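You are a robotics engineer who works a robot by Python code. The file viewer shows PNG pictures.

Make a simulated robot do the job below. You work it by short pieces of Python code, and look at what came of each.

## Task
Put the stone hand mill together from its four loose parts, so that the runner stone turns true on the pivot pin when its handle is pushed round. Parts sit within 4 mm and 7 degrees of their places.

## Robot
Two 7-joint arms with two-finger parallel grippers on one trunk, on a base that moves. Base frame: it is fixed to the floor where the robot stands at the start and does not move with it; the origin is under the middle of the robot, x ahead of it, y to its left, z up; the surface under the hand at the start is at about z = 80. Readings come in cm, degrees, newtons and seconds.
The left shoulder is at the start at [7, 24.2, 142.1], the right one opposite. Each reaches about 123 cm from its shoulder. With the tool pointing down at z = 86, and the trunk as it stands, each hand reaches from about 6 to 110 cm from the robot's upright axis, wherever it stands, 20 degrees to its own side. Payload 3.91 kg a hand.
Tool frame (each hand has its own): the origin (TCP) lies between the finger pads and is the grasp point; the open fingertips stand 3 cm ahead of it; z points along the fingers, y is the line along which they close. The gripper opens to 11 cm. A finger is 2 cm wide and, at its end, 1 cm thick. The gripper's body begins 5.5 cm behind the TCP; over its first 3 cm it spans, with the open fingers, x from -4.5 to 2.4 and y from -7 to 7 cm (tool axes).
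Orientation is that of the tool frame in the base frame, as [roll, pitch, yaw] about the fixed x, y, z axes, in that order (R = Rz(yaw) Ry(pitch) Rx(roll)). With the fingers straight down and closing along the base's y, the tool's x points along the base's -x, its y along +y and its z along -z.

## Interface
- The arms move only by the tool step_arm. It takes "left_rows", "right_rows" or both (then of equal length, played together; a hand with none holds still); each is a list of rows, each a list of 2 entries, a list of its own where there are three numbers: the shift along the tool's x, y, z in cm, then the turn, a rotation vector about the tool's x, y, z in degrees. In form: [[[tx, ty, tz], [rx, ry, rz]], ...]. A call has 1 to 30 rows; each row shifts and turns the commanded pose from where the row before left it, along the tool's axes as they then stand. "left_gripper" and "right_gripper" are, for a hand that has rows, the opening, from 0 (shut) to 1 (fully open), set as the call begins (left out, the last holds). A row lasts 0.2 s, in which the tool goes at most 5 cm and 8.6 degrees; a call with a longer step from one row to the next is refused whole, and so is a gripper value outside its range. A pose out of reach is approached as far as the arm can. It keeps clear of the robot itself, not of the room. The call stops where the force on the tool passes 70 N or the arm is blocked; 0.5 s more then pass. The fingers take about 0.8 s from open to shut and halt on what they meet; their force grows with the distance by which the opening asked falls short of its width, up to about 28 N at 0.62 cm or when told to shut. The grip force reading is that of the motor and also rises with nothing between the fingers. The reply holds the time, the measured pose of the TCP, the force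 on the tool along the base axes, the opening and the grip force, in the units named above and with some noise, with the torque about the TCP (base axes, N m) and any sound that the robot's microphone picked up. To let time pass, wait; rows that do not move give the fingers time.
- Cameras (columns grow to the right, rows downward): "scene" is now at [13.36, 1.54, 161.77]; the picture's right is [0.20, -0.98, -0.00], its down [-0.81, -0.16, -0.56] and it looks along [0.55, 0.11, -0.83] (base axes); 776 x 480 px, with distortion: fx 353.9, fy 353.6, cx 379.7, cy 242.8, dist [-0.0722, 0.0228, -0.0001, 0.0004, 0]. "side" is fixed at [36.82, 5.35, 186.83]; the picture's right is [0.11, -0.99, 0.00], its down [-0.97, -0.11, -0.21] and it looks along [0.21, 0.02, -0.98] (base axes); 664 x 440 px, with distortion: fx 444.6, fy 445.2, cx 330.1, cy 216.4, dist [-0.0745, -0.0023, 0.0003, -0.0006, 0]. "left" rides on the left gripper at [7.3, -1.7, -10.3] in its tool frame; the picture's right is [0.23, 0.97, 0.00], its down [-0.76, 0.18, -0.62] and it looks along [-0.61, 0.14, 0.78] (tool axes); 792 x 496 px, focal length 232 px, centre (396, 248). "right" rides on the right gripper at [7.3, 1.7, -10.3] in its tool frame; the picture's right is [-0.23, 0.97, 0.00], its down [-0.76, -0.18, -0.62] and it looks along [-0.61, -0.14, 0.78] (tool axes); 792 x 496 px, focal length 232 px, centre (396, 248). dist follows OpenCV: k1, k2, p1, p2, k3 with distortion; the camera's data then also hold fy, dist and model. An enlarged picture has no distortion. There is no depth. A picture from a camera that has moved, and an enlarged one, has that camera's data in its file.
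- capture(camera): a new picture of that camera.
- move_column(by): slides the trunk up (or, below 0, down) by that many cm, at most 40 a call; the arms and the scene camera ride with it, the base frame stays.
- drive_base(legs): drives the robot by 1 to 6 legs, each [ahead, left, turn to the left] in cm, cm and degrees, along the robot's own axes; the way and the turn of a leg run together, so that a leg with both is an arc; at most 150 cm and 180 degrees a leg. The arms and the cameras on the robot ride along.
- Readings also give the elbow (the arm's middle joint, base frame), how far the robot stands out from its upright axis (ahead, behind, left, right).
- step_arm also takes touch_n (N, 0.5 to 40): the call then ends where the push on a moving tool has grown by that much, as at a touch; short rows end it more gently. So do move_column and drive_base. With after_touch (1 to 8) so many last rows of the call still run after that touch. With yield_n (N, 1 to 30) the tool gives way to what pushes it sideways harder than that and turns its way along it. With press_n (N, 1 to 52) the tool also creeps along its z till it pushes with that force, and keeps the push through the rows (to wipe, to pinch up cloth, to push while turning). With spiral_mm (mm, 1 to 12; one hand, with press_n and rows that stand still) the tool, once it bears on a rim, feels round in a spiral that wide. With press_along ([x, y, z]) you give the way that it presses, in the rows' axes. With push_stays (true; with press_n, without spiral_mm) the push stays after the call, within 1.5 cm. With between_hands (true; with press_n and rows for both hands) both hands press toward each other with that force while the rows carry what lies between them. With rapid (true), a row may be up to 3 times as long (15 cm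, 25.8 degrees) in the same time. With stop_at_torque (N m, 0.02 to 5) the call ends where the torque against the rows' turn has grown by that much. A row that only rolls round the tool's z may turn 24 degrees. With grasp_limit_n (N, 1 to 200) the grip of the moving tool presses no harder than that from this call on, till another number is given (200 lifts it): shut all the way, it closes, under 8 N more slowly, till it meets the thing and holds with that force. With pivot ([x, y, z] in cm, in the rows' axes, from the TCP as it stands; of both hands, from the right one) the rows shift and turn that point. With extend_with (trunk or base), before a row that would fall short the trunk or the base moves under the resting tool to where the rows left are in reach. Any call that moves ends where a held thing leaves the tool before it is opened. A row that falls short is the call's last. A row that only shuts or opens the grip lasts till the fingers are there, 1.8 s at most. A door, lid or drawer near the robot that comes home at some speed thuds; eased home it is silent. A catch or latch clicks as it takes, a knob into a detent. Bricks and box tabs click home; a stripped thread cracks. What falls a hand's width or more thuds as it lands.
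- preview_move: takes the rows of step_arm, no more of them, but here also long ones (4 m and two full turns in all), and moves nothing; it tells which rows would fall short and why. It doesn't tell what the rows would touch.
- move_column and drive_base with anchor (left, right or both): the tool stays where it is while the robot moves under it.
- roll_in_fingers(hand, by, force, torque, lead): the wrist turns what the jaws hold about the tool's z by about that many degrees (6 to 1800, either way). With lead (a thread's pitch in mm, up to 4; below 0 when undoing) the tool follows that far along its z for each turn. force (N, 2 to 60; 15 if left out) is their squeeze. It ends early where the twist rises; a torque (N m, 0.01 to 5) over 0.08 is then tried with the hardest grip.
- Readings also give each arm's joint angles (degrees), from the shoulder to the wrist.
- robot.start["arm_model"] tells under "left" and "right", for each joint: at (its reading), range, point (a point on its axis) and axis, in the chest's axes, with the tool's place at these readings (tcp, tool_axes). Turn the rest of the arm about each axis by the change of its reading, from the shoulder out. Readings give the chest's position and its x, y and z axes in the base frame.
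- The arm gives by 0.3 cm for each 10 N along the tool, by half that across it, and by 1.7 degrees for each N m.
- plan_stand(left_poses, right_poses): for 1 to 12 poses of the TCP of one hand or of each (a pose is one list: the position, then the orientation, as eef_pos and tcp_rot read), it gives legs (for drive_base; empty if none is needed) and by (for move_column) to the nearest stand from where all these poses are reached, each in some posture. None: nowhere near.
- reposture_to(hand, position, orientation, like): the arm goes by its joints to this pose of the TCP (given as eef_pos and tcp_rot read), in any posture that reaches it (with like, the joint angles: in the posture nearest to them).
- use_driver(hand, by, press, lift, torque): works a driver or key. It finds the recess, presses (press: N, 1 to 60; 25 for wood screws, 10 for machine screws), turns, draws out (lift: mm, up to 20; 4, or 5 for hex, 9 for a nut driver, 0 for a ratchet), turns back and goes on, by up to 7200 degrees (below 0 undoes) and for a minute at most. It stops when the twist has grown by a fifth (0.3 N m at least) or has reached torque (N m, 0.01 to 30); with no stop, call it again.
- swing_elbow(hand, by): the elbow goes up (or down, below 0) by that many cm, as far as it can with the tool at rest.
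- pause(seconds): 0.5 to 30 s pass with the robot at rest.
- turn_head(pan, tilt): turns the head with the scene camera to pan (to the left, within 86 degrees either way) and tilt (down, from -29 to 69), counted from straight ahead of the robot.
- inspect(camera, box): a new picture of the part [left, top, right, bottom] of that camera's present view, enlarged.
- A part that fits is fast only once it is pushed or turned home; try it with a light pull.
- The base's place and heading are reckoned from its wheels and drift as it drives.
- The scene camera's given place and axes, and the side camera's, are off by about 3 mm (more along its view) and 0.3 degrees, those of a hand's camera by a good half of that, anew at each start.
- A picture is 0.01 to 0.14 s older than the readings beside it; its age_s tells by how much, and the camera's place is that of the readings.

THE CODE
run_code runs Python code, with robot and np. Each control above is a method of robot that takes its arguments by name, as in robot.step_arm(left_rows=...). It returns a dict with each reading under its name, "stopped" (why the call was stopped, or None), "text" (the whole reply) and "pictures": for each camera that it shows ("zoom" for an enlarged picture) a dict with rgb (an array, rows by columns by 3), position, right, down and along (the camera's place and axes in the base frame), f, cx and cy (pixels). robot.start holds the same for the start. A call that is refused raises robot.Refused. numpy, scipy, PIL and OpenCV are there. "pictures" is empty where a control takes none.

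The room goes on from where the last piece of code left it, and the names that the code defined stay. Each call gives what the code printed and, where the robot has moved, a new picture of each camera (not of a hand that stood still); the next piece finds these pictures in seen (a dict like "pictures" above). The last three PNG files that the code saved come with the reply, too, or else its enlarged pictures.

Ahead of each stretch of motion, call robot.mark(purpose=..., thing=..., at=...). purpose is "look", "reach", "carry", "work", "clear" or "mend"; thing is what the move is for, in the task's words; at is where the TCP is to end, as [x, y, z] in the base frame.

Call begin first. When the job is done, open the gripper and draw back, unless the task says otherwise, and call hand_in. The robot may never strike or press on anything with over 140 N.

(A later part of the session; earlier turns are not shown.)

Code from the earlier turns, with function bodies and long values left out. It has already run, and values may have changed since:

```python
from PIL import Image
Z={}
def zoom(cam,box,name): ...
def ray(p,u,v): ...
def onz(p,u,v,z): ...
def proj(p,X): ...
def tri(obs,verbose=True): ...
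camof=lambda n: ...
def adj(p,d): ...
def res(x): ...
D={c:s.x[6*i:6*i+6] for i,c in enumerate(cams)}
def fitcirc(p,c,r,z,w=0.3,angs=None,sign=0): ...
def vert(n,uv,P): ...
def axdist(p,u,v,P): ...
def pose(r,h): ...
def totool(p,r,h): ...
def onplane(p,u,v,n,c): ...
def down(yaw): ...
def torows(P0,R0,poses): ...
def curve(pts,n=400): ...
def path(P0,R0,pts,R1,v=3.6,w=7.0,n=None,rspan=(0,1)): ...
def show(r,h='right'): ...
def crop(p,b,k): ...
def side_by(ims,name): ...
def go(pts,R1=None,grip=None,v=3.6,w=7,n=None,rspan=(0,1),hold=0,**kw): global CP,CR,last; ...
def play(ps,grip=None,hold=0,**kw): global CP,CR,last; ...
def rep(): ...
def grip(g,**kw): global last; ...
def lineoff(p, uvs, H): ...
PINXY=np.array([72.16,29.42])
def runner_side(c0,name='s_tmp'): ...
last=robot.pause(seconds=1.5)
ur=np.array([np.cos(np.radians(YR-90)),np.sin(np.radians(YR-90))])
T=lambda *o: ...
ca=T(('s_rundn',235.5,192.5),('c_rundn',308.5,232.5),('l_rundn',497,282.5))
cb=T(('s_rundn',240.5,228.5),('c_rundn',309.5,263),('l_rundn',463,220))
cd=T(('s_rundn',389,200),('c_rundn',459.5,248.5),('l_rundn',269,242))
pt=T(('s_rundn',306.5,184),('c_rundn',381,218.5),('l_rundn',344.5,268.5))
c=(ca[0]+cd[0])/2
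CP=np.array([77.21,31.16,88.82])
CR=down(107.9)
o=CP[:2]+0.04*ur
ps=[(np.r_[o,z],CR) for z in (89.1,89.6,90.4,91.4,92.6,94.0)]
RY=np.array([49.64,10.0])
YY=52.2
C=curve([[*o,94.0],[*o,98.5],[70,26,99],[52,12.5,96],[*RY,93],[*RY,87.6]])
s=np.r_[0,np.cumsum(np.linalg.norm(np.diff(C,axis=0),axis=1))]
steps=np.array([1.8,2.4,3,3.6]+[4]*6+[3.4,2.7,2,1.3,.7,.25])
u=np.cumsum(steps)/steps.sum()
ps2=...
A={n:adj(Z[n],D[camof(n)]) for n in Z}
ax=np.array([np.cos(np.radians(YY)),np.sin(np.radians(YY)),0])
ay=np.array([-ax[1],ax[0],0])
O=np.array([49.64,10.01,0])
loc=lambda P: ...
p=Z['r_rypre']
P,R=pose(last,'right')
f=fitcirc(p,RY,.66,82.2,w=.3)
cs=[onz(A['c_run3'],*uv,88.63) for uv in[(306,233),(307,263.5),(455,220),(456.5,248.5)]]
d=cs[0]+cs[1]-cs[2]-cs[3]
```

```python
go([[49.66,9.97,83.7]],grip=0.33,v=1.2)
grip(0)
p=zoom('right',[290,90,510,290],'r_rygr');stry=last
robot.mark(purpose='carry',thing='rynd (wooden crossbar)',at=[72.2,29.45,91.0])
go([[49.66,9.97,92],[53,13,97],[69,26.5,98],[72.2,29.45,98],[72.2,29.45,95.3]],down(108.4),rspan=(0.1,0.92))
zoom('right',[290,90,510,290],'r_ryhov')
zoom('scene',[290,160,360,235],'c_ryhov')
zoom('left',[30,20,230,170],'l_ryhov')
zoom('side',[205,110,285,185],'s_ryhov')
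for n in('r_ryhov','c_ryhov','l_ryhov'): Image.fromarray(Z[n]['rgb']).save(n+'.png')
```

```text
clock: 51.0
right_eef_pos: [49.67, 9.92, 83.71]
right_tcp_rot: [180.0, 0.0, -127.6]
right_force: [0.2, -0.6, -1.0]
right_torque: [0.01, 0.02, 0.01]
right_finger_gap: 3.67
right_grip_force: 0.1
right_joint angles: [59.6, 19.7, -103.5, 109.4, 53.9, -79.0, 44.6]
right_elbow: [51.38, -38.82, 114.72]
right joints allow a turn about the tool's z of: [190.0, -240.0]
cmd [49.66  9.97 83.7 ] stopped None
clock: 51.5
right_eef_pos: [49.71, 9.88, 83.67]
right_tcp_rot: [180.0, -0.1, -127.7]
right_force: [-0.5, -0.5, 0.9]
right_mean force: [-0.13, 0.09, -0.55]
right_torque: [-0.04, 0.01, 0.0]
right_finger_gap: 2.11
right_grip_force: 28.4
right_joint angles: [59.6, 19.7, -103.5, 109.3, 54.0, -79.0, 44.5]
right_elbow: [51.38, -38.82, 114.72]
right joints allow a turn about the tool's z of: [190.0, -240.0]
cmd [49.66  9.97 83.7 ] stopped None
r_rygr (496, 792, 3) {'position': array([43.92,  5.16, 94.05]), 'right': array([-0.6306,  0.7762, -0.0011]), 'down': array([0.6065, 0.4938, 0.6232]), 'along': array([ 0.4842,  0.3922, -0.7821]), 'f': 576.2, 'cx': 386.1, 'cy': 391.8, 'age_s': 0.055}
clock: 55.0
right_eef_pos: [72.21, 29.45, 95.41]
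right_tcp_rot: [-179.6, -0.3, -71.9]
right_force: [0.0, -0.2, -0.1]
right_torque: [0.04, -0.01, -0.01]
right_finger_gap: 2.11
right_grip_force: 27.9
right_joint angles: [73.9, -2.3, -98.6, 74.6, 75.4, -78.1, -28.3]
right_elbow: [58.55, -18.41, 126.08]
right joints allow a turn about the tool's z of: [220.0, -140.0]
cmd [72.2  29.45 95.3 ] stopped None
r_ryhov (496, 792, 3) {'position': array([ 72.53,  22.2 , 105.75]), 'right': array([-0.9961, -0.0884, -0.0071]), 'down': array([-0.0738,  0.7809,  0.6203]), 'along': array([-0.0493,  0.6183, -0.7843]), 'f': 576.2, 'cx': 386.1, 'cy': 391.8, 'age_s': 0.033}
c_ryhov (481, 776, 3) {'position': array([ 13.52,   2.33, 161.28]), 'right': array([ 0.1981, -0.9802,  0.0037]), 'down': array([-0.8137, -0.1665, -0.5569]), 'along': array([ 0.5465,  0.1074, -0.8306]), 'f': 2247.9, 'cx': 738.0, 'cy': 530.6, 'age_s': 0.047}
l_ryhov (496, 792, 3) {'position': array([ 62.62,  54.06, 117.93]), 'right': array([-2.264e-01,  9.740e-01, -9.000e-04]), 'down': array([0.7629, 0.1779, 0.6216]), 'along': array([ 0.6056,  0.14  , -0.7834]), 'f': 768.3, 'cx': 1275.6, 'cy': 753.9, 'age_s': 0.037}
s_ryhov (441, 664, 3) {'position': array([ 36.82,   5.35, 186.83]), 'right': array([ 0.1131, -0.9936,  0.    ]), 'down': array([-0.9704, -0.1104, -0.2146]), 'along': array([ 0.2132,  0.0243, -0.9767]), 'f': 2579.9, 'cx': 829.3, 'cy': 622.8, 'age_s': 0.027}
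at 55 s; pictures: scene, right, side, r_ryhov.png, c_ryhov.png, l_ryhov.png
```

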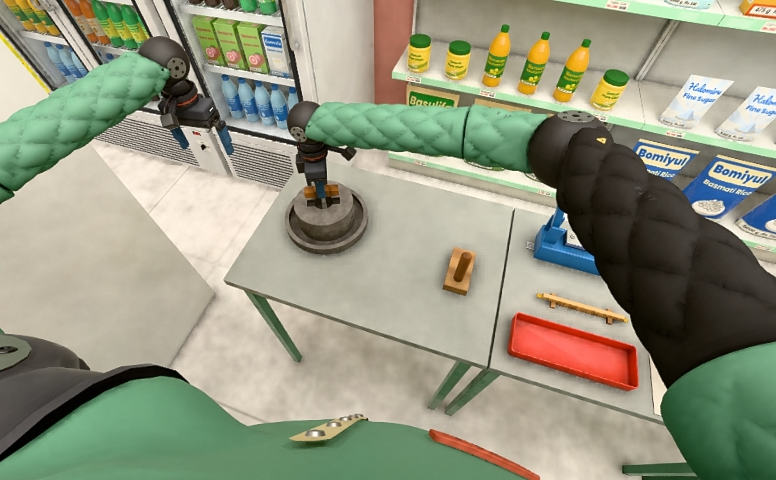

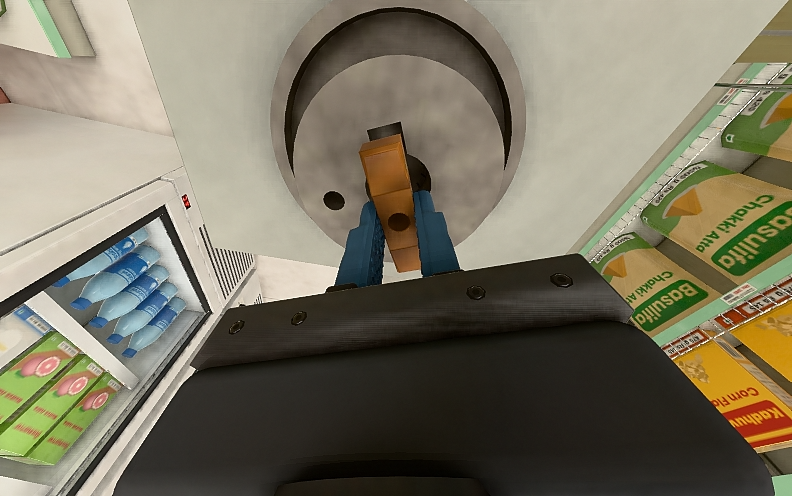

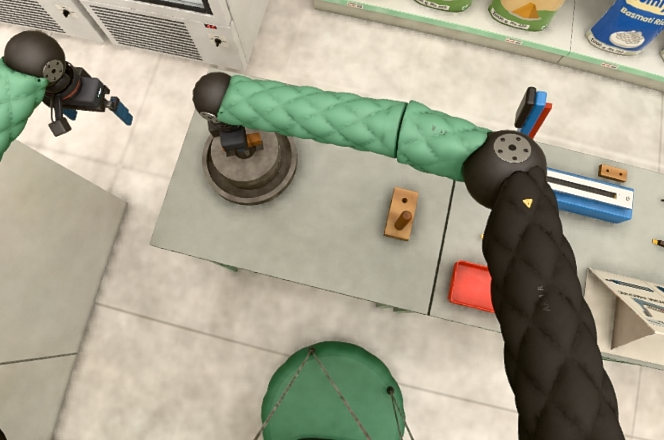

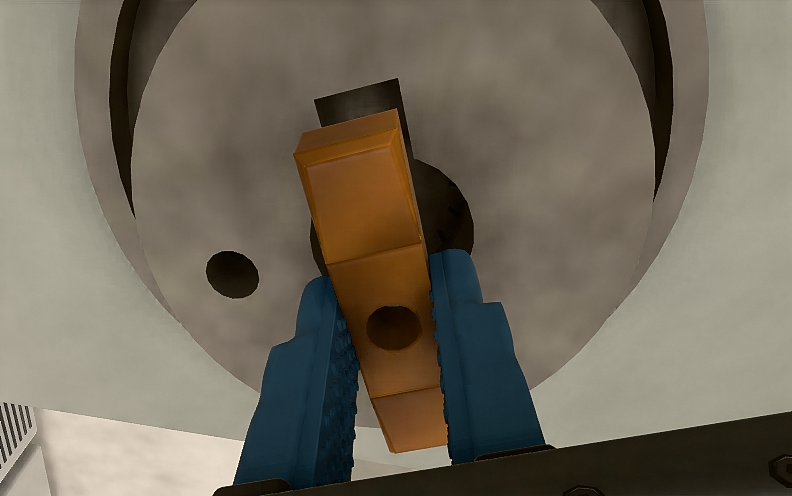

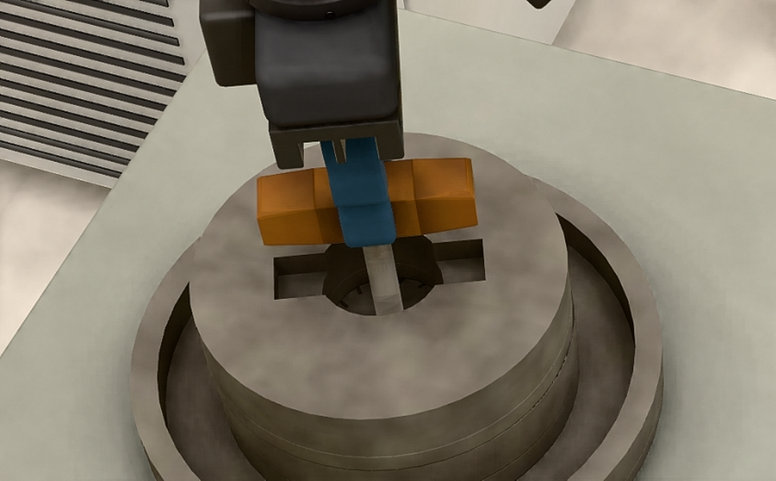

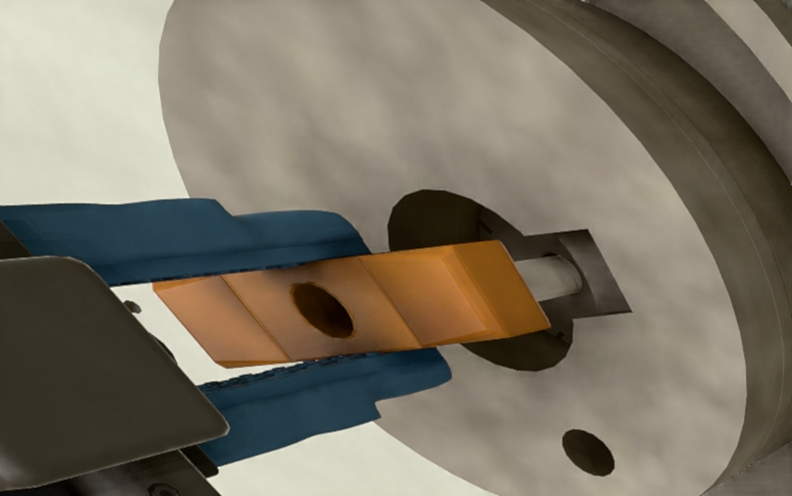

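```python
A={n:adj(Z[n],D[camof(n)]) for n in Z}
j=[T(('l_ryhov',359,256),('c_ryhov',315,208.5)),T(('l_ryhov',421,347),('c_ryhov',313,168.5)),T(('l_ryhov',222,275),('c_ryhov',415.5,200)),T(('l_ryhov',290,361),('c_ryhov',412,159.5))]
print(j);cj=np.mean([a[0] for a in j],0);print('rynd centre',cj)
d=j[0][0]+j[1][0]-j[2][0]-j[3][0];print('dir',np.degrees(np.arctan2(d[1],d[0])),d[2]/2)
sl=[T(('l_ryhov',633,312.5),('c_ryhov',273.5,258)),T(('l_ryhov',588,229),('c_ryhov',275,299))];print(sl)
for n,z in(('l_ryhov',cj[2]),):print(n,fitcirc(A[n],cj,.66,z,w=.25),fitcirc(A[n],PINXY,7.97,88.63,angs=np.arange(10,200,4)))
print('scene runner',fitcirc(A['c_ryhov'],PINXY,7.97,88.63,angs=np.arange(60,320,4)))
p=Z['r_ryhov']
for zz in (88.63,88.45):
    print(zz,'hand: runner',fitcirc(p,PINXY,7.95,zz,angs=np.r_[-40:60:4,150:250:4]),'hole',fitcirc(p,cj,.66,zz+cj[2]-88.63,w=.25))
```

```text
[(array([70.43, 31.  , 93.99]), [0.04, 0.04]), (array([72.46, 31.7 , 94.06]), [0.03, 0.03]), (array([71.74, 27.19, 93.95]), [0.01, 0.01]), (array([73.73, 27.9 , 94.05]), [0.04, 0.04])]
rynd centre [72.09   29.4475 94.0125]
dir 108.72807697527853 0.025000000000005684
[(array([71.85, 34.11, 88.72]), [0.02, 0.02]), (array([69.66, 33.35, 88.72]), [0.04, 0.04])]
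l_ryhov (array([72.06, 29.45]), np.float64(0.658), 0.008) (array([72.12, 29.48]), np.float64(7.956), 0.001)
scene runner (array([72.27, 29.58]), np.float64(7.985), 0.002)
88.63 hand: runner (array([71.82, 29.65]), np.float64(7.91), 0.007) hole (array([71.81, 29.5 ]), np.float64(0.644), 0.008)
88.45 hand: runner (array([71.81, 29.72]), np.float64(7.991), 0.007) hole (array([71.8 , 29.62]), np.float64(0.654), 0.007)
at 55 s; pictures: none, as the robot has not moved
```

```python
t=CP[:2]+[0.07,0.04]
ps=[(np.r_[t,z],CR) for z in np.arange(95.0,90.2,-0.3)]
play(ps,touch_n=7)
zoom('right',[290,90,510,290],'r_rydn')
zoom('scene',[290,160,360,235],'c_rydn')
zoom('left',[30,20,230,170],'l_rydn')
```

```text
clock: 58.9
right_eef_pos: [72.29, 29.43, 91.07]
right_tcp_rot: [-179.9, -0.1, -71.3]
right_force: [0.4, 1.0, 0.0]
right_torque: [0.03, 0.03, 0.06]
right_finger_gap: 2.11
right_grip_force: 27.7
right_joint angles: [71.2, -3.2, -99.8, 71.3, 73.9, -75.7, -30.5]
right_elbow: [57.61, -17.73, 124.02]
right joints allow a turn about the tool's z of: [220.0, -140.0]
stopped in row 16 (right hand): the force on the tool changed by as much as was asked; the commanded pose now lies on the row's line, as far along as the tool got
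cmd [72.29 29.43 91.07] stopped stopped in row 16 (right hand): the force on the tool changed by as much as was asked; the commanded pose now lies on the row's line, as far along as the tool got
r_rydn (496, 792, 3) {'position': array([ 72.94,  22.03, 101.37]), 'right': array([-9.955e-01, -9.500e-02, -4.000e-04]), 'down': array([-0.0745,  0.778 ,  0.6238]), 'along': array([-0.059 ,  0.6211, -0.7816]), 'f': 576.2, 'cx': 386.1, 'cy': 391.8, 'age_s': 0.029}
c_rydn (481, 776, 3) {'position': array([ 13.54,   2.37, 161.56]), 'right': array([ 0.1981, -0.9802,  0.0039]), 'down': array([-0.8138, -0.1667, -0.5568]), 'along': array([ 0.5464,  0.1071, -0.8307]), 'f': 2247.9, 'cx': 738.0, 'cy': 530.6, 'age_s': 0.043}
l_rydn (496, 792, 3) {'position': array([ 62.66,  54.09, 117.89]), 'right': array([-0.2265,  0.974 , -0.0011]), 'down': array([0.7631, 0.1782, 0.6212]), 'along': array([ 0.6053,  0.1399, -0.7836]), 'f': 768.3, 'cx': 1275.6, 'cy': 753.9, 'age_s': 0.032}
at 59 s; pictures: scene, right, side, r_rydn.png, c_rydn.png, l_rydn.png
```

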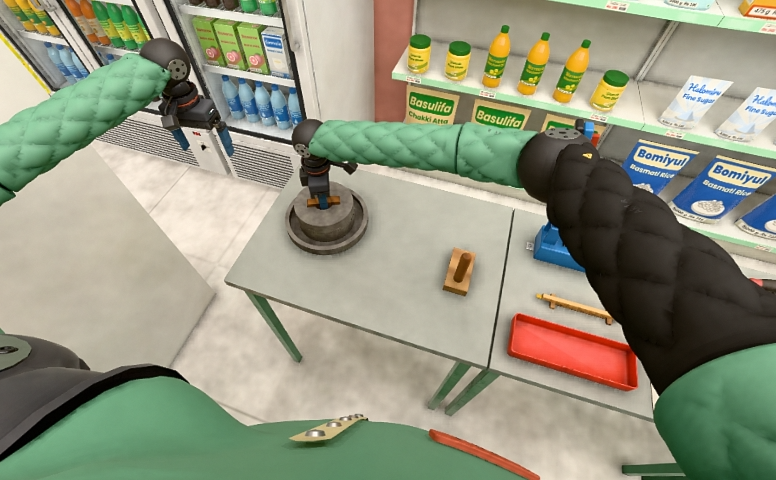

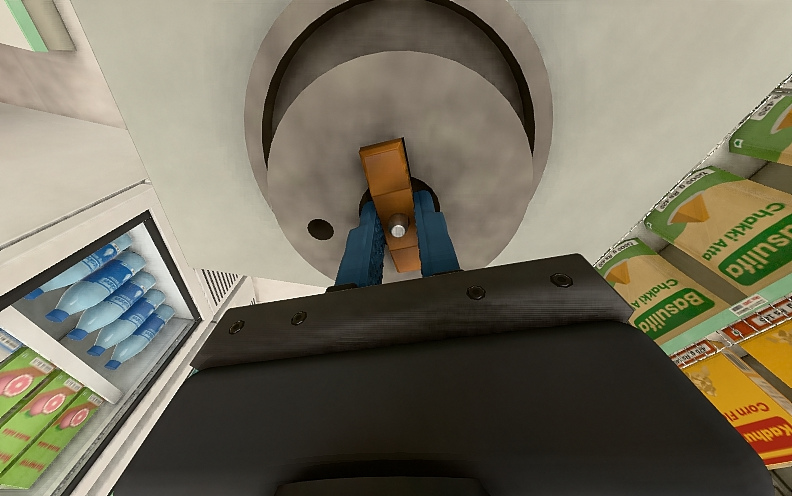

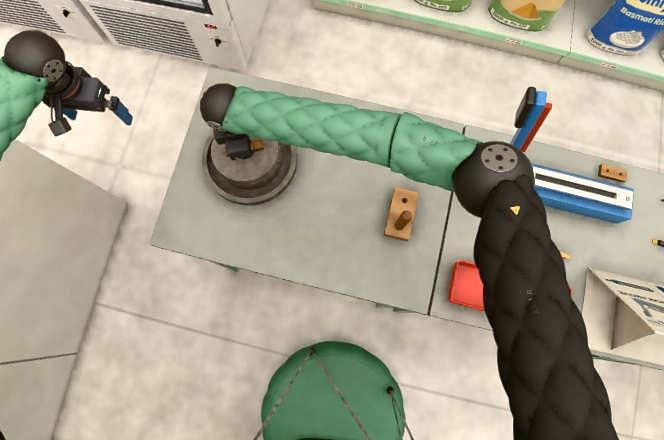

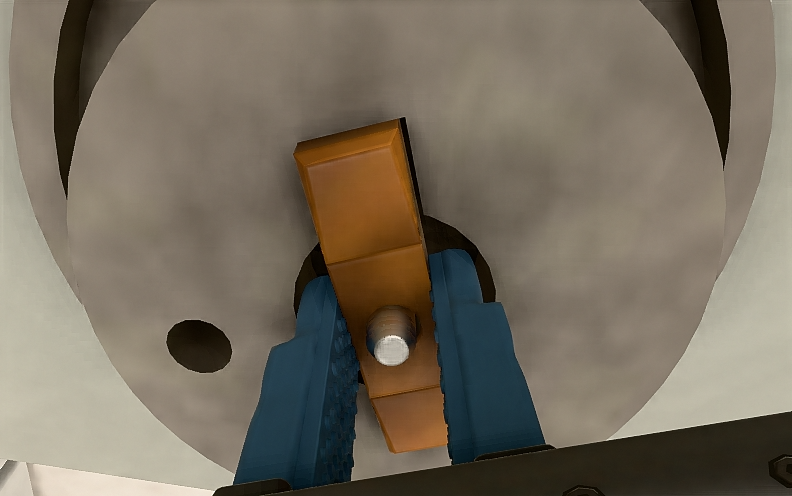

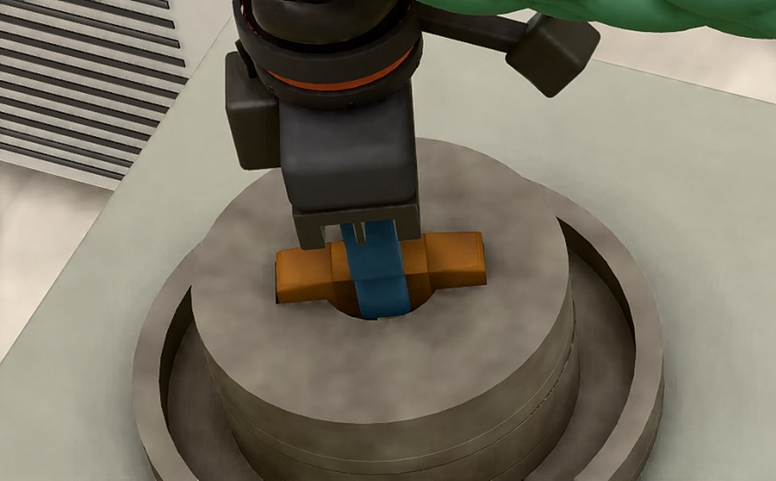

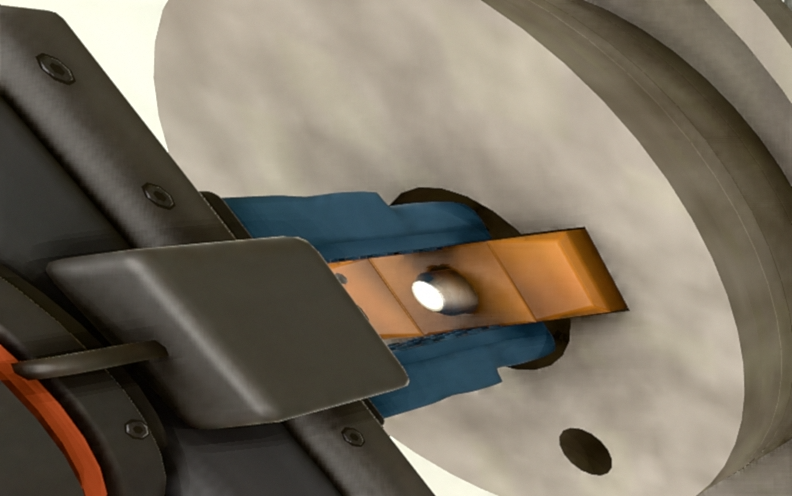

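```python
Sh=np.array([7,-24.0,142.0])
def swivel(E,tcp):
    W=np.array(tcp)+[0,0,19];a=(W-Sh)/np.linalg.norm(W-Sh);e=np.array(E)-Sh
    up=np.array([0,0,1.])-a*a[2];up/=np.linalg.norm(up);sd=np.cross(a,up)
    return np.degrees(np.arctan2(e@up,e@sd)),np.linalg.norm(e),np.linalg.norm(W-E)
H=[([41.53,-54.11,112.71],[65.52,-9.5,93.37]),([47.69,-55.68,124.34],[65.62,-9.58,93.36]),([47.01,-54.55,122.33],[65.5,-9.6,88.67]),([57.15,-18.66,122.45],[72.2,29.4,94.96]),([54.65,-43.29,124.4],[65.76,3.28,88.79]),([56.48,-13.65,122.92],[77.2,31.15,88.8]),([52.36,-39.5,116.54],[49.58,10,87.6]),([51.38,-38.82,114.72],[49.7,9.9,83.7]),([57.61,-17.73,124.02],[72.29,29.43,91.07])]
for E,t_ in H: print(np.round(swivel(E,t_),1))
def elbow(tcp,sw,l1=54.6,l2=50.6):
    W=np.array(tcp)+[0,0,19];L=np.linalg.norm(W-Sh);a=(W-Sh)/L
    up=np.array([0,0,1.])-a*a[2];up/=np.linalg.norm(up);sd=np.cross(a,up)
    x=(l1*l1-l2*l2+L*L)/2/L;r=np.sqrt(l1*l1-x*x);s=np.radians(sw)
    return Sh+a*x+r*(np.cos(s)*sd+np.sin(s)*up)
for sw in(-15,-10,-5,0,5): print(sw,elbow([59.2,-8.8,89.2],sw).round(1))
```

```text
[-21.4  54.4  50.7]
[-2.5 54.5 50.9]
[-2.1 54.  50.8]
[-10.7  54.1  51.1]
[ 1.3 54.3 50.7]
[-4.1 54.  51.6]
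[-10.2  54.3  50.6]
[-10.4  54.2  50.2]
[-3.3 54.1 51.3]
-15 [ 41.6 -55.8 114.2]
-10 [ 43.6 -56.1 117.2]
-5 [ 45.5 -56.  120.3]
0 [ 47.4 -55.6 123.4]
5 [ 49.2 -54.9 126.4]
at 59 s; pictures: none, as the robot has not moved
```

```python
robot.mark(purpose='clear',thing='rynd (wooden crossbar)',at=[72.28,29.45,95])
grip(0.232)
CP=np.array([72.28,29.45,91.08]);CR=down(108.5)
HX=np.array([59.21,-8.82])
ps=[(np.r_[CP[:2],z],CR) for z in (91.4,92.1,93.1)]
C=curve([[*CP[:2],93.1],[*CP[:2],98],[70,22,101],[60.5,-5,102.5],[*HX,102],[*HX,98.5]])
s=np.r_[0,np.cumsum(np.linalg.norm(np.diff(C,axis=0),axis=1))]
steps=np.array([1.6,2.3,3,3.6]+[4]*7+[3.4,2.7,2,1.3,.7,.25]);u=np.cumsum(steps)/steps.sum();print(s[-1],steps.sum())
ps2=[(np.array([np.interp(k*s[-1],s,C[:,i]) for i in range(3)]),CR) for k in u]
robot.mark(purpose='reach',thing='handle',at=[HX[0],HX[1],89.2])
play(ps+ps2)
p=zoom('right',[290,90,510,270],'r_hpre')
zoom('side',[205,110,285,185],'s_run4')
zoom('scene',[290,160,360,235],'c_run4')
zoom('left',[30,20,230,170],'l_run4')
Image.fromarray(p['rgb']).save('r_hpre.png')
```

```text
clock: 59.6
right_eef_pos: [72.15, 29.38, 91.14]
right_tcp_rot: [-179.8, 0.0, -71.3]
right_force: [1.3, 1.3, 0.9]
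right_mean force: [0.41, 0.8, -0.19]
right_torque: [0.05, -0.01, 0.01]
right_finger_gap: 2.56
right_grip_force: 0.2
right_joint angles: [71.2, -3.1, -99.9, 71.4, 73.9, -75.6, -30.4]
right_elbow: [57.61, -17.73, 124.02]
right joints allow a turn about the tool's z of: [220.0, -140.0]
cmd [72.29 29.43 91.07] stopped None
46.467452867656476 48.849999999999994
clock: 64.0
right_eef_pos: [59.04, -8.88, 98.43]
right_tcp_rot: [-179.9, -0.1, -71.3]
right_force: [-0.5, 0.1, -0.9]
right_torque: [0.02, 0.04, 0.02]
right_finger_gap: 2.58
right_grip_force: 0.0
right_joint angles: [75.9, 40.7, -102.7, 120.3, 68.6, -76.8, -25.3]
right_elbow: [48.96, -56.88, 130.38]
right joints allow a turn about the tool's z of: [220.0, -150.0]
cmd [59.21 -8.82 98.5 ] stopped None
r_hpre (496, 792, 3) {'position': array([ 59.73, -16.25, 108.9 ]), 'right': array([-0.9954, -0.0957, -0.0033]), 'down': array([-0.0768,  0.7785,  0.6229]), 'along': array([-0.0571,  0.6203, -0.7823]), 'f': 640.3, 'cx': 385.0, 'cy': 435.4, 'age_s': 0.028}
s_run4 (441, 664, 3) {'position': array([ 36.82,   5.35, 186.83]), 'right': array([ 0.1131, -0.9936,  0.    ]), 'down': array([-0.9704, -0.1104, -0.2146]), 'along': array([ 0.2132,  0.0243, -0.9767]), 'f': 2579.9, 'cx': 829.3, 'cy': 622.8, 'age_s': 0.023}
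c_run4 (481, 776, 3) {'position': array([ 13.35,   1.8 , 161.53]), 'right': array([ 1.979e-01, -9.802e-01,  7.000e-04]), 'down': array([-0.8132, -0.1646, -0.5583]), 'along': array([ 0.5473,  0.1099, -0.8297]), 'f': 2247.9, 'cx': 738.0, 'cy': 530.6, 'age_s': 0.043}
l_run4 (496, 792, 3) {'position': array([ 62.62,  54.05, 117.94]), 'right': array([-2.264e-01,  9.740e-01, -9.000e-04]), 'down': array([0.7629, 0.1779, 0.6216]), 'along': array([ 0.6056,  0.14  , -0.7834]), 'f': 768.3, 'cx': 1275.6, 'cy': 753.9, 'age_s': 0.032}
at 64 s; pictures: scene, right, side, c_run4.png, l_run4.png, r_hpre.png
```

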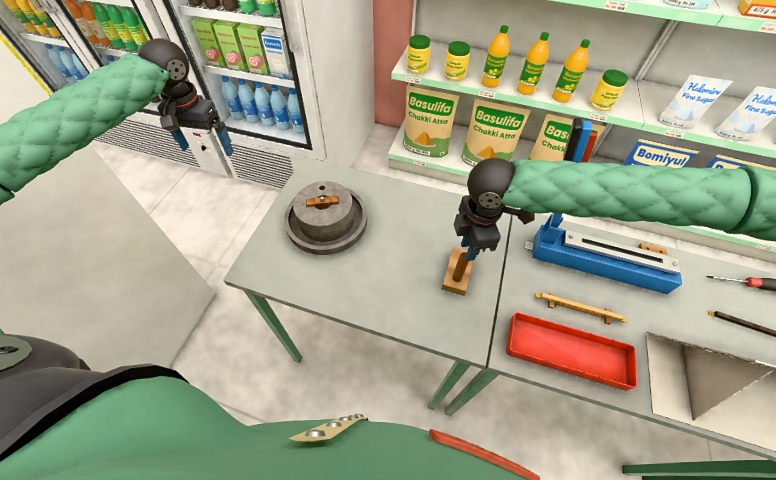

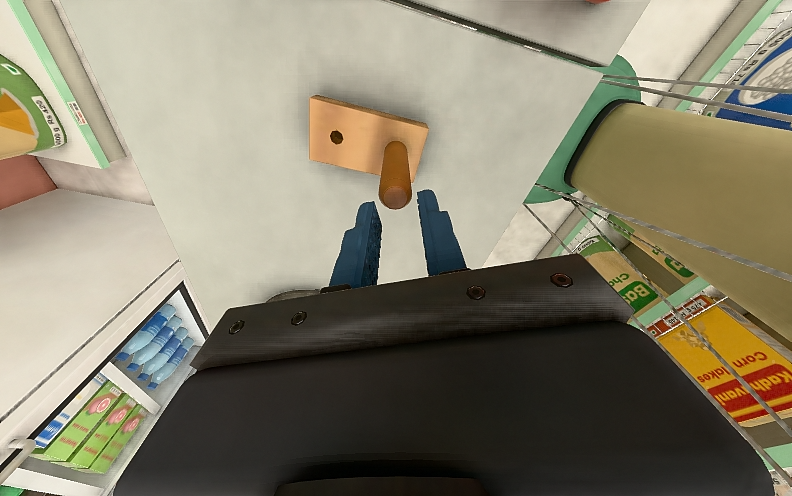

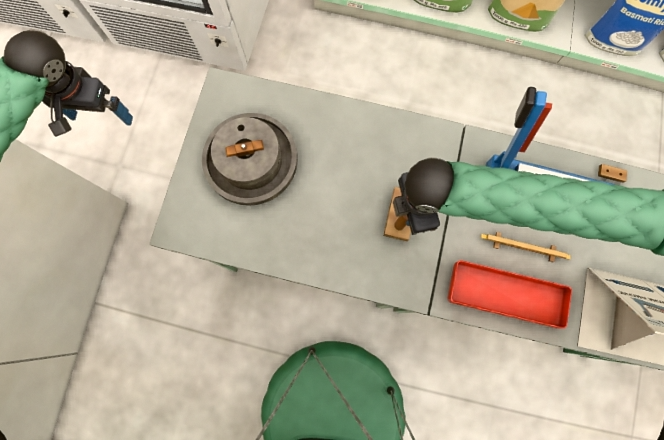

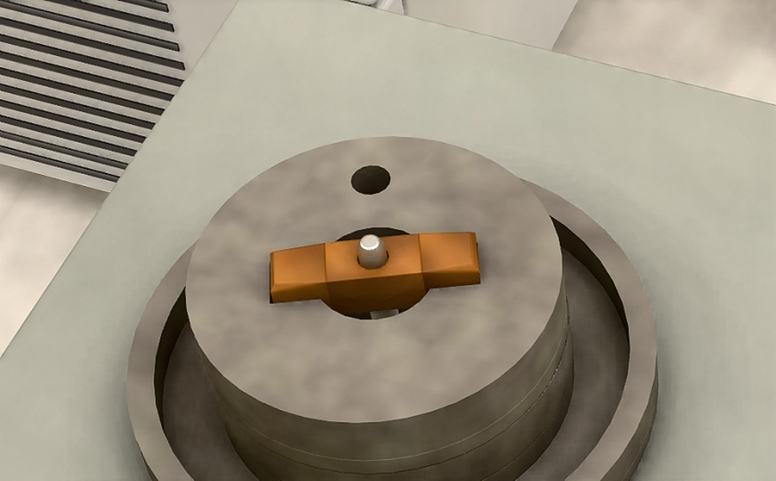

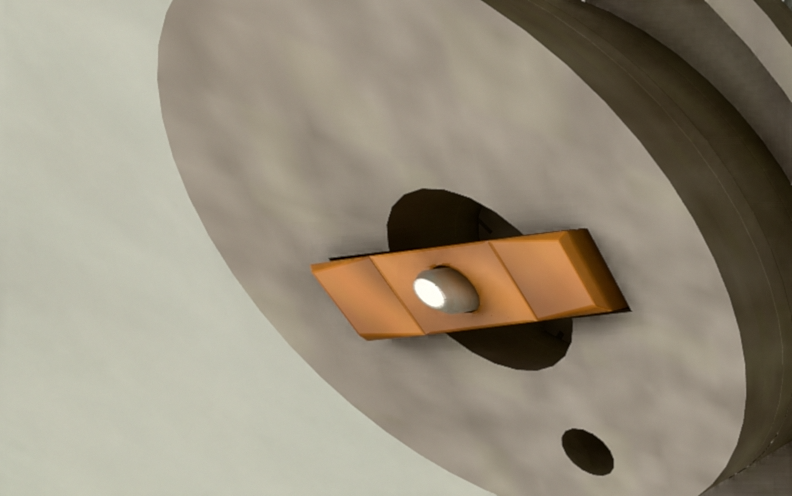

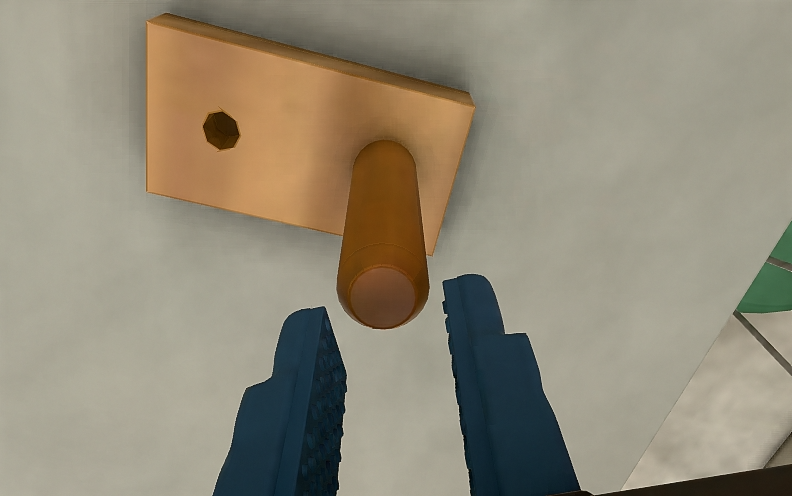

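```python
p=Z['r_hpre'];P,R=pose(last,'right')
ht=onz(p,382.5,297,93.6);print(ht,R.inv().apply(ht-P))
print(lineoff(p,[(355,165),(416,165),(339,275),(428,275)],ht))
A={n:adj(Z[n],D[camof(n)]) for n in Z}
print('runner',fitcirc(A['s_run4'],PINXY,7.97,88.63),'hole',fitcirc(A['s_run4'],PINXY+5.38*ur,.86,88.63),'pin',fitcirc(A['s_run4'],PINXY,.38,90.6,w=.2))
CP=np.array([59.08,-8.86,98.45])
t=np.array([59.22,-8.83])
ps=[(np.r_[t,z],CR) for z in (98.35,98.1,97.7,97.1,96.2,95,93.6,92.2,91,90.1,89.5,89.2)]
play(ps,grip=0.42)
p=zoom('right',[290,120,510,300],'r_hgr0')
```

```text
[59.1190633  -8.70113762 93.6       ] [-0.15250128 -0.12380548  4.82996463]
(array([0.98340493, 0.08425402]), array([ 1.168, -1.266,  1.195, -1.238]))
runner (array([72.17, 29.53]), np.float64(7.979), 0.005) hole (array([77.29, 31.22]), np.float64(0.862), 0.001) pin (array([72.15, 29.47]), np.float64(0.395), 0.007)
clock: 66.7
right_eef_pos: [59.28, -8.75, 89.2]
right_tcp_rot: [-180.0, -0.1, -71.3]
right_force: [0.3, 0.8, -0.3]
right_torque: [0.02, -0.02, -0.02]
right_finger_gap: 4.58
right_grip_force: 0.0
right_joint angles: [70.2, 38.5, -105.5, 114.1, 62.7, -72.0, -26.5]
right_elbow: [48.49, -55.26, 125.48]
right joints allow a turn about the tool's z of: [240.0, -160.0]
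cmd [59.22 -8.83 89.2 ] stopped None
r_hgr0 (496, 792, 3) {'position': array([ 59.91, -16.27,  99.7 ]), 'right': array([-0.9954, -0.0961, -0.001 ]), 'down': array([-0.0759,  0.78  ,  0.6211]), 'along': array([-0.059 ,  0.6183, -0.7838]), 'f': 640.3, 'cx': 385.0, 'cy': 352.7, 'age_s': 0.037}
at 67 s; pictures: scene, right, side, r_hgr0.png
```

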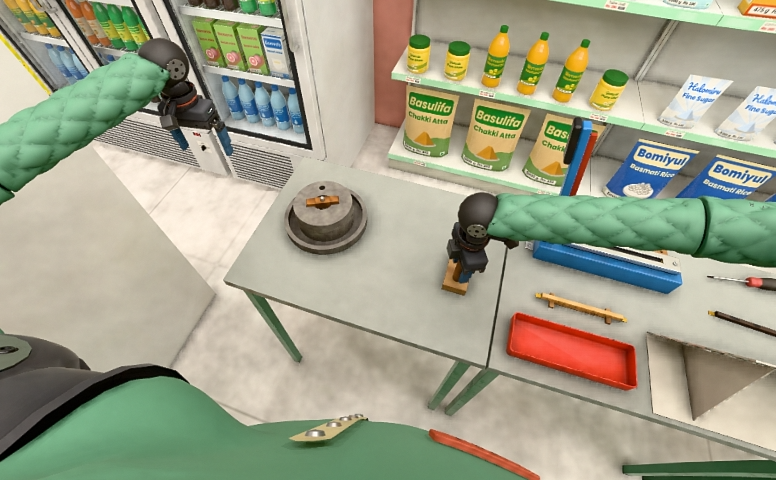

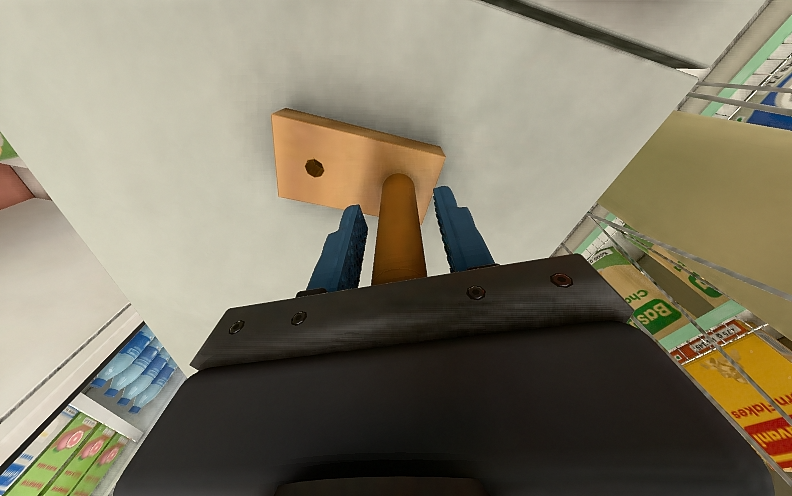

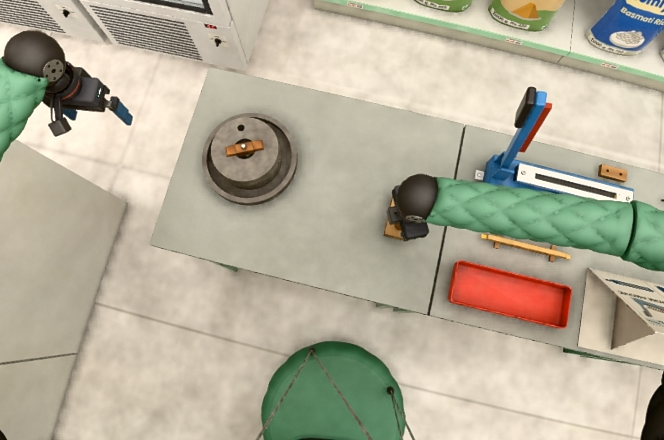

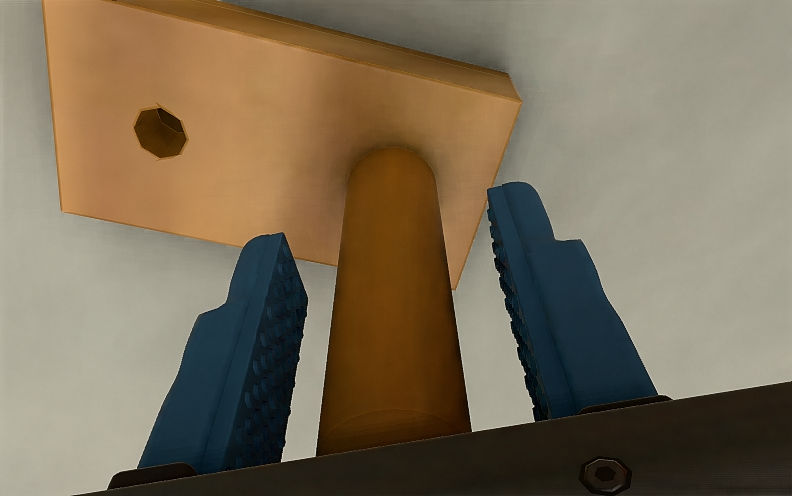

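```python
grip(0)
HH=np.array([77.28,31.18])
robot.mark(purpose='carry',thing='handle',at=[HH[0],HH[1],95.1])
x0,y0=CP[:2]
ps=[(np.array([x0,y0,89.2+d]),CR) for d in (0.3,0.9,1.8,3.0,4.4)]
C=curve([[x0,y0,93.6],[x0,y0,100],[63,0,103],[76,27,103],[*HH,102.5],[*HH,98.7]])
s=np.r_[0,np.cumsum(np.linalg.norm(np.diff(C,axis=0),axis=1))]
steps=np.array([1.8,2.4,3,3.6]+[4]*8+[3.4,2.7,2,1.3,.7,.25]);u=np.cumsum(steps)/steps.sum();print(s[-1],steps.sum())
ps+=[(np.array([np.interp(k*s[-1],s,C[:,i]) for i in range(3)]),CR) for k in u]
print(robot.preview_move(right_rows=torows(CP,CR,ps))['text'])
play(ps)
zoom('right',[330,120,470,240],'r_hhov')
zoom('scene',[298,155,348,205],'c_hhov')
zoom('left',[90,70,230,180],'l_hhov')
```

```text
clock: 67.3
right_eef_pos: [59.31, -8.78, 89.2]
right_tcp_rot: [180.0, -0.1, -71.3]
right_force: [0.1, 0.8, -0.4]
right_mean force: [0.2, 0.22, 0.19]
right_torque: [0.02, 0.01, -0.03]
right_finger_gap: 2.39
right_grip_force: 28.1
right_joint angles: [70.2, 38.5, -105.5, 114.0, 62.8, -72.0, -26.6]
right_elbow: [48.61, -55.21, 126.03]
right joints allow a turn about the tool's z of: [240.0, -160.0]
cmd [59.22 -8.83 89.2 ] stopped None
51.00738921670395 53.150000000000006
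every row is in reach
clock: 72.6
right_eef_pos: [77.22, 31.25, 98.78]
right_tcp_rot: [180.0, -0.1, -71.3]
right_force: [0.3, 0.5, -0.9]
right_torque: [0.02, 0.03, 0.0]
right_finger_gap: 2.42
right_grip_force: 27.9
right_joint angles: [75.5, -5.5, -96.0, 66.1, 78.0, -79.7, -35.2]
right_elbow: [58.82, -15.34, 128.14]
right joints allow a turn about the tool's z of: [210.0, -130.0]
cmd [77.28 31.18 98.7 ] stopped None
r_hhov (496, 792, 3) {'position': array([ 77.9 ,  23.79, 109.12]), 'right': array([-9.952e-01, -9.790e-02,  9.000e-04]), 'down': array([-0.0762,  0.7806,  0.6204]), 'along': array([-0.0615,  0.6173, -0.7843]), 'f': 960.4, 'cx': 379.5, 'cy': 529.1, 'age_s': 0.056}
c_hhov (481, 776, 3) {'position': array([ 13.55,   2.38, 161.52]), 'right': array([ 0.1981, -0.9802,  0.0039]), 'down': array([-0.8138, -0.1667, -0.5567]), 'along': array([ 0.5463,  0.1071, -0.8307]), 'f': 3358.4, 'cx': 929.5, 'cy': 840.6, 'age_s': 0.037}
l_hhov (496, 792, 3) {'position': array([ 62.62,  54.09, 117.91]), 'right': array([-0.2265,  0.9739, -0.001 ]), 'down': array([0.763 , 0.1782, 0.6214]), 'along': array([ 0.6055,  0.14  , -0.7835]), 'f': 1047.7, 'cx': 1460.1, 'cy': 802.6, 'age_s': 0.026}
at 73 s; pictures: scene, right, side, r_hhov.png, c_hhov.png, l_hhov.png
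```

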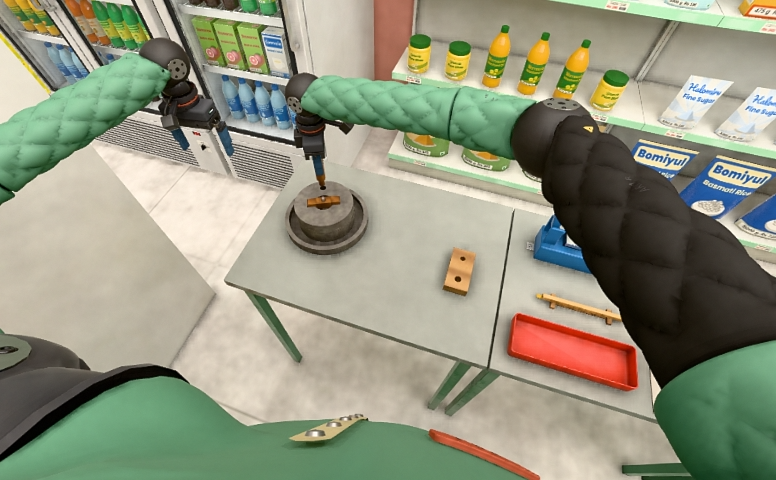

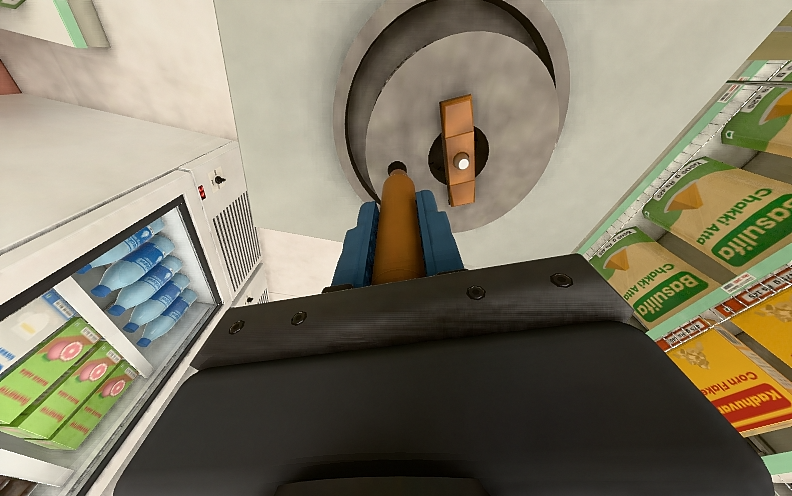

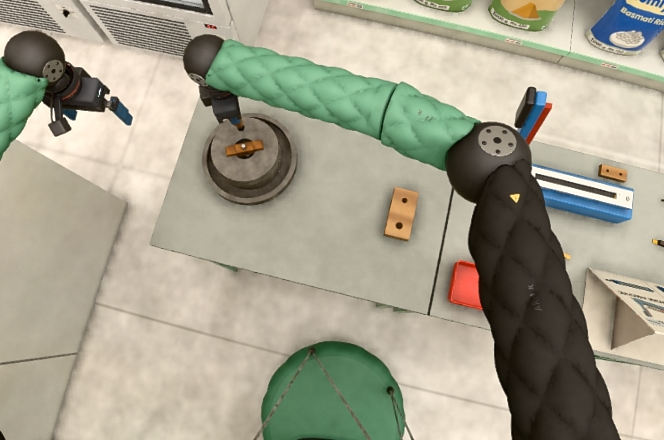

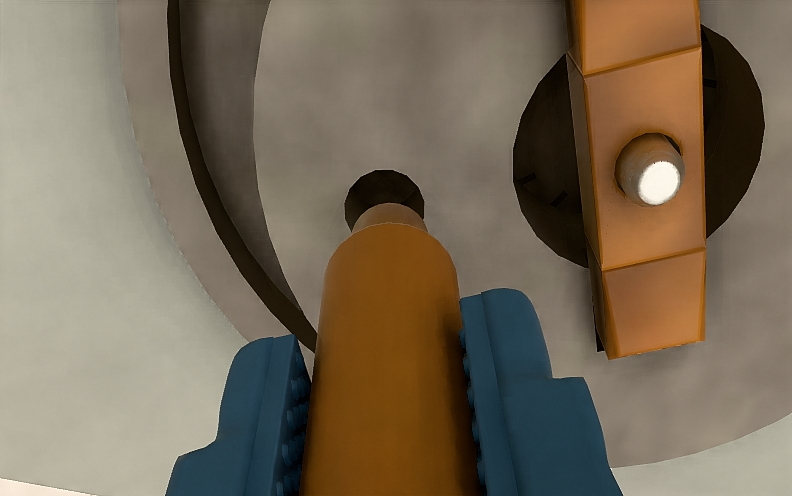

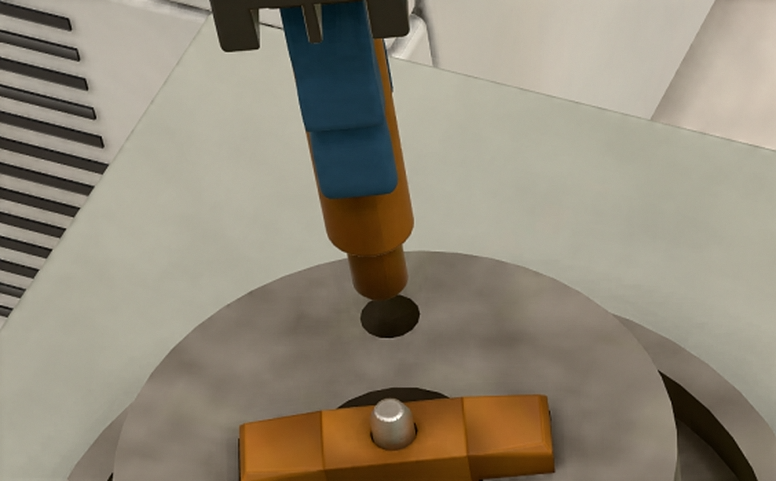

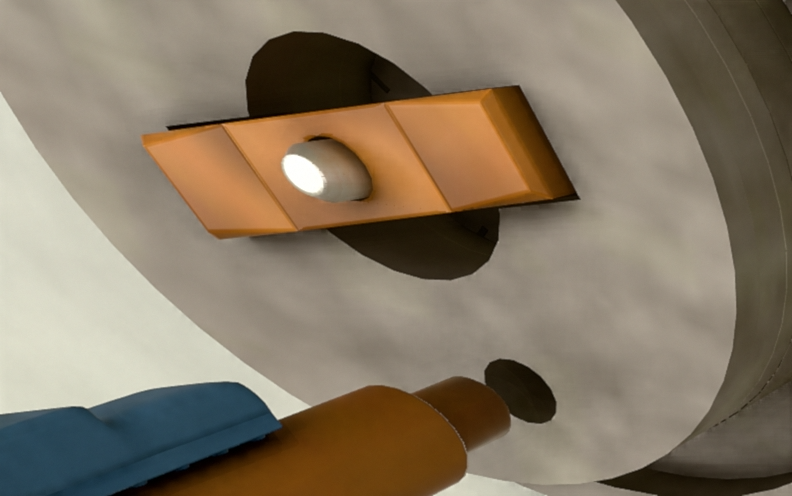

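```python
N=[];O_=[]
for n,h,e in(('r_hhov',(384.5,205),[(326,272),(456,272)]),('c_hhov',(390,316),[(352,278),(407,274)]),('l_hhov',(520,391),[(448,378.5),(490,440)])):
    p=Z[n];Hh=onz(p,*h,88.63);nn,oo=lineoff(p,e,Hh);print(n,Hh.round(2),nn.round(2),oo,oo.mean());N.append(nn);O_.append(oo.mean())
off=np.linalg.lstsq(np.array(N),np.array(O_),rcond=None)[0];print('tenon - hole',off)
```

```text
r_hhov [77.06 31.08 88.63] [0.98 0.13] [ 1.097 -1.288] -0.09550000000000003
c_hhov [76.38 30.84 88.63] [ 0.41 -0.91] [-0.862  0.699] -0.08150000000000002
l_hhov [77.14 31.16 88.63] [-0.85 -0.53] [ 0.843 -0.689] 0.07700000000000001
tenon - hole [-0.10830378  0.03769586]
at 73 s; pictures: none, as the robot has not moved
```

```python
t=CP[:2]+[0.10,-0.04]
ps=[(np.r_[t,z],CR) for z in np.arange(98.4,94.3,-0.3)]
play(ps,touch_n=8)
zoom('right',[330,120,470,240],'r_hdn')
zoom('scene',[298,155,348,205],'c_hdn')
zoom('left',[90,70,230,180],'l_hdn')
```

```text
clock: 75.6
right_eef_pos: [77.33, 31.15, 94.72]
right_tcp_rot: [179.9, 0.0, -71.3]
right_force: [-1.6, 1.4, 4.1]
right_torque: [0.09, 0.05, -0.03]
right_finger_gap: 2.42
right_grip_force: 27.7
right_joint angles: [73.2, -6.3, -97.3, 63.2, 77.0, -77.5, -36.6]
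right_elbow: [57.97, -14.5, 126.12]
right joints allow a turn about the tool's z of: [230.0, -130.0]
cmd [77.38 31.14 94.5 ] stopped None
r_hdn (496, 792, 3) {'position': array([ 78.14,  23.71, 105.32]), 'right': array([-0.9955, -0.0948,  0.0027]), 'down': array([-0.0726,  0.7797,  0.6218]), 'along': array([-0.0611,  0.6189, -0.7831]), 'f': 960.4, 'cx': 379.5, 'cy': 529.1, 'age_s': 0.032}
c_hdn (481, 776, 3) {'position': array([ 13.49,   2.38, 161.62]), 'right': array([ 0.1981, -0.9802,  0.004 ]), 'down': array([-0.8136, -0.1667, -0.557 ]), 'along': array([ 0.5467,  0.1071, -0.8305]), 'f': 3358.4, 'cx': 929.5, 'cy': 840.6, 'age_s': 0.047}
l_hdn (496, 792, 3) {'position': array([ 62.61,  54.07, 117.93]), 'right': array([-0.2264,  0.974 , -0.001 ]), 'down': array([0.7629, 0.178 , 0.6216]), 'along': array([ 0.6057,  0.1401, -0.7834]), 'f': 1047.7, 'cx': 1460.1, 'cy': 802.6, 'age_s': 0.036}
at 76 s; pictures: scene, right, side, r_hdn.png, c_hdn.png, l_hdn.png
```

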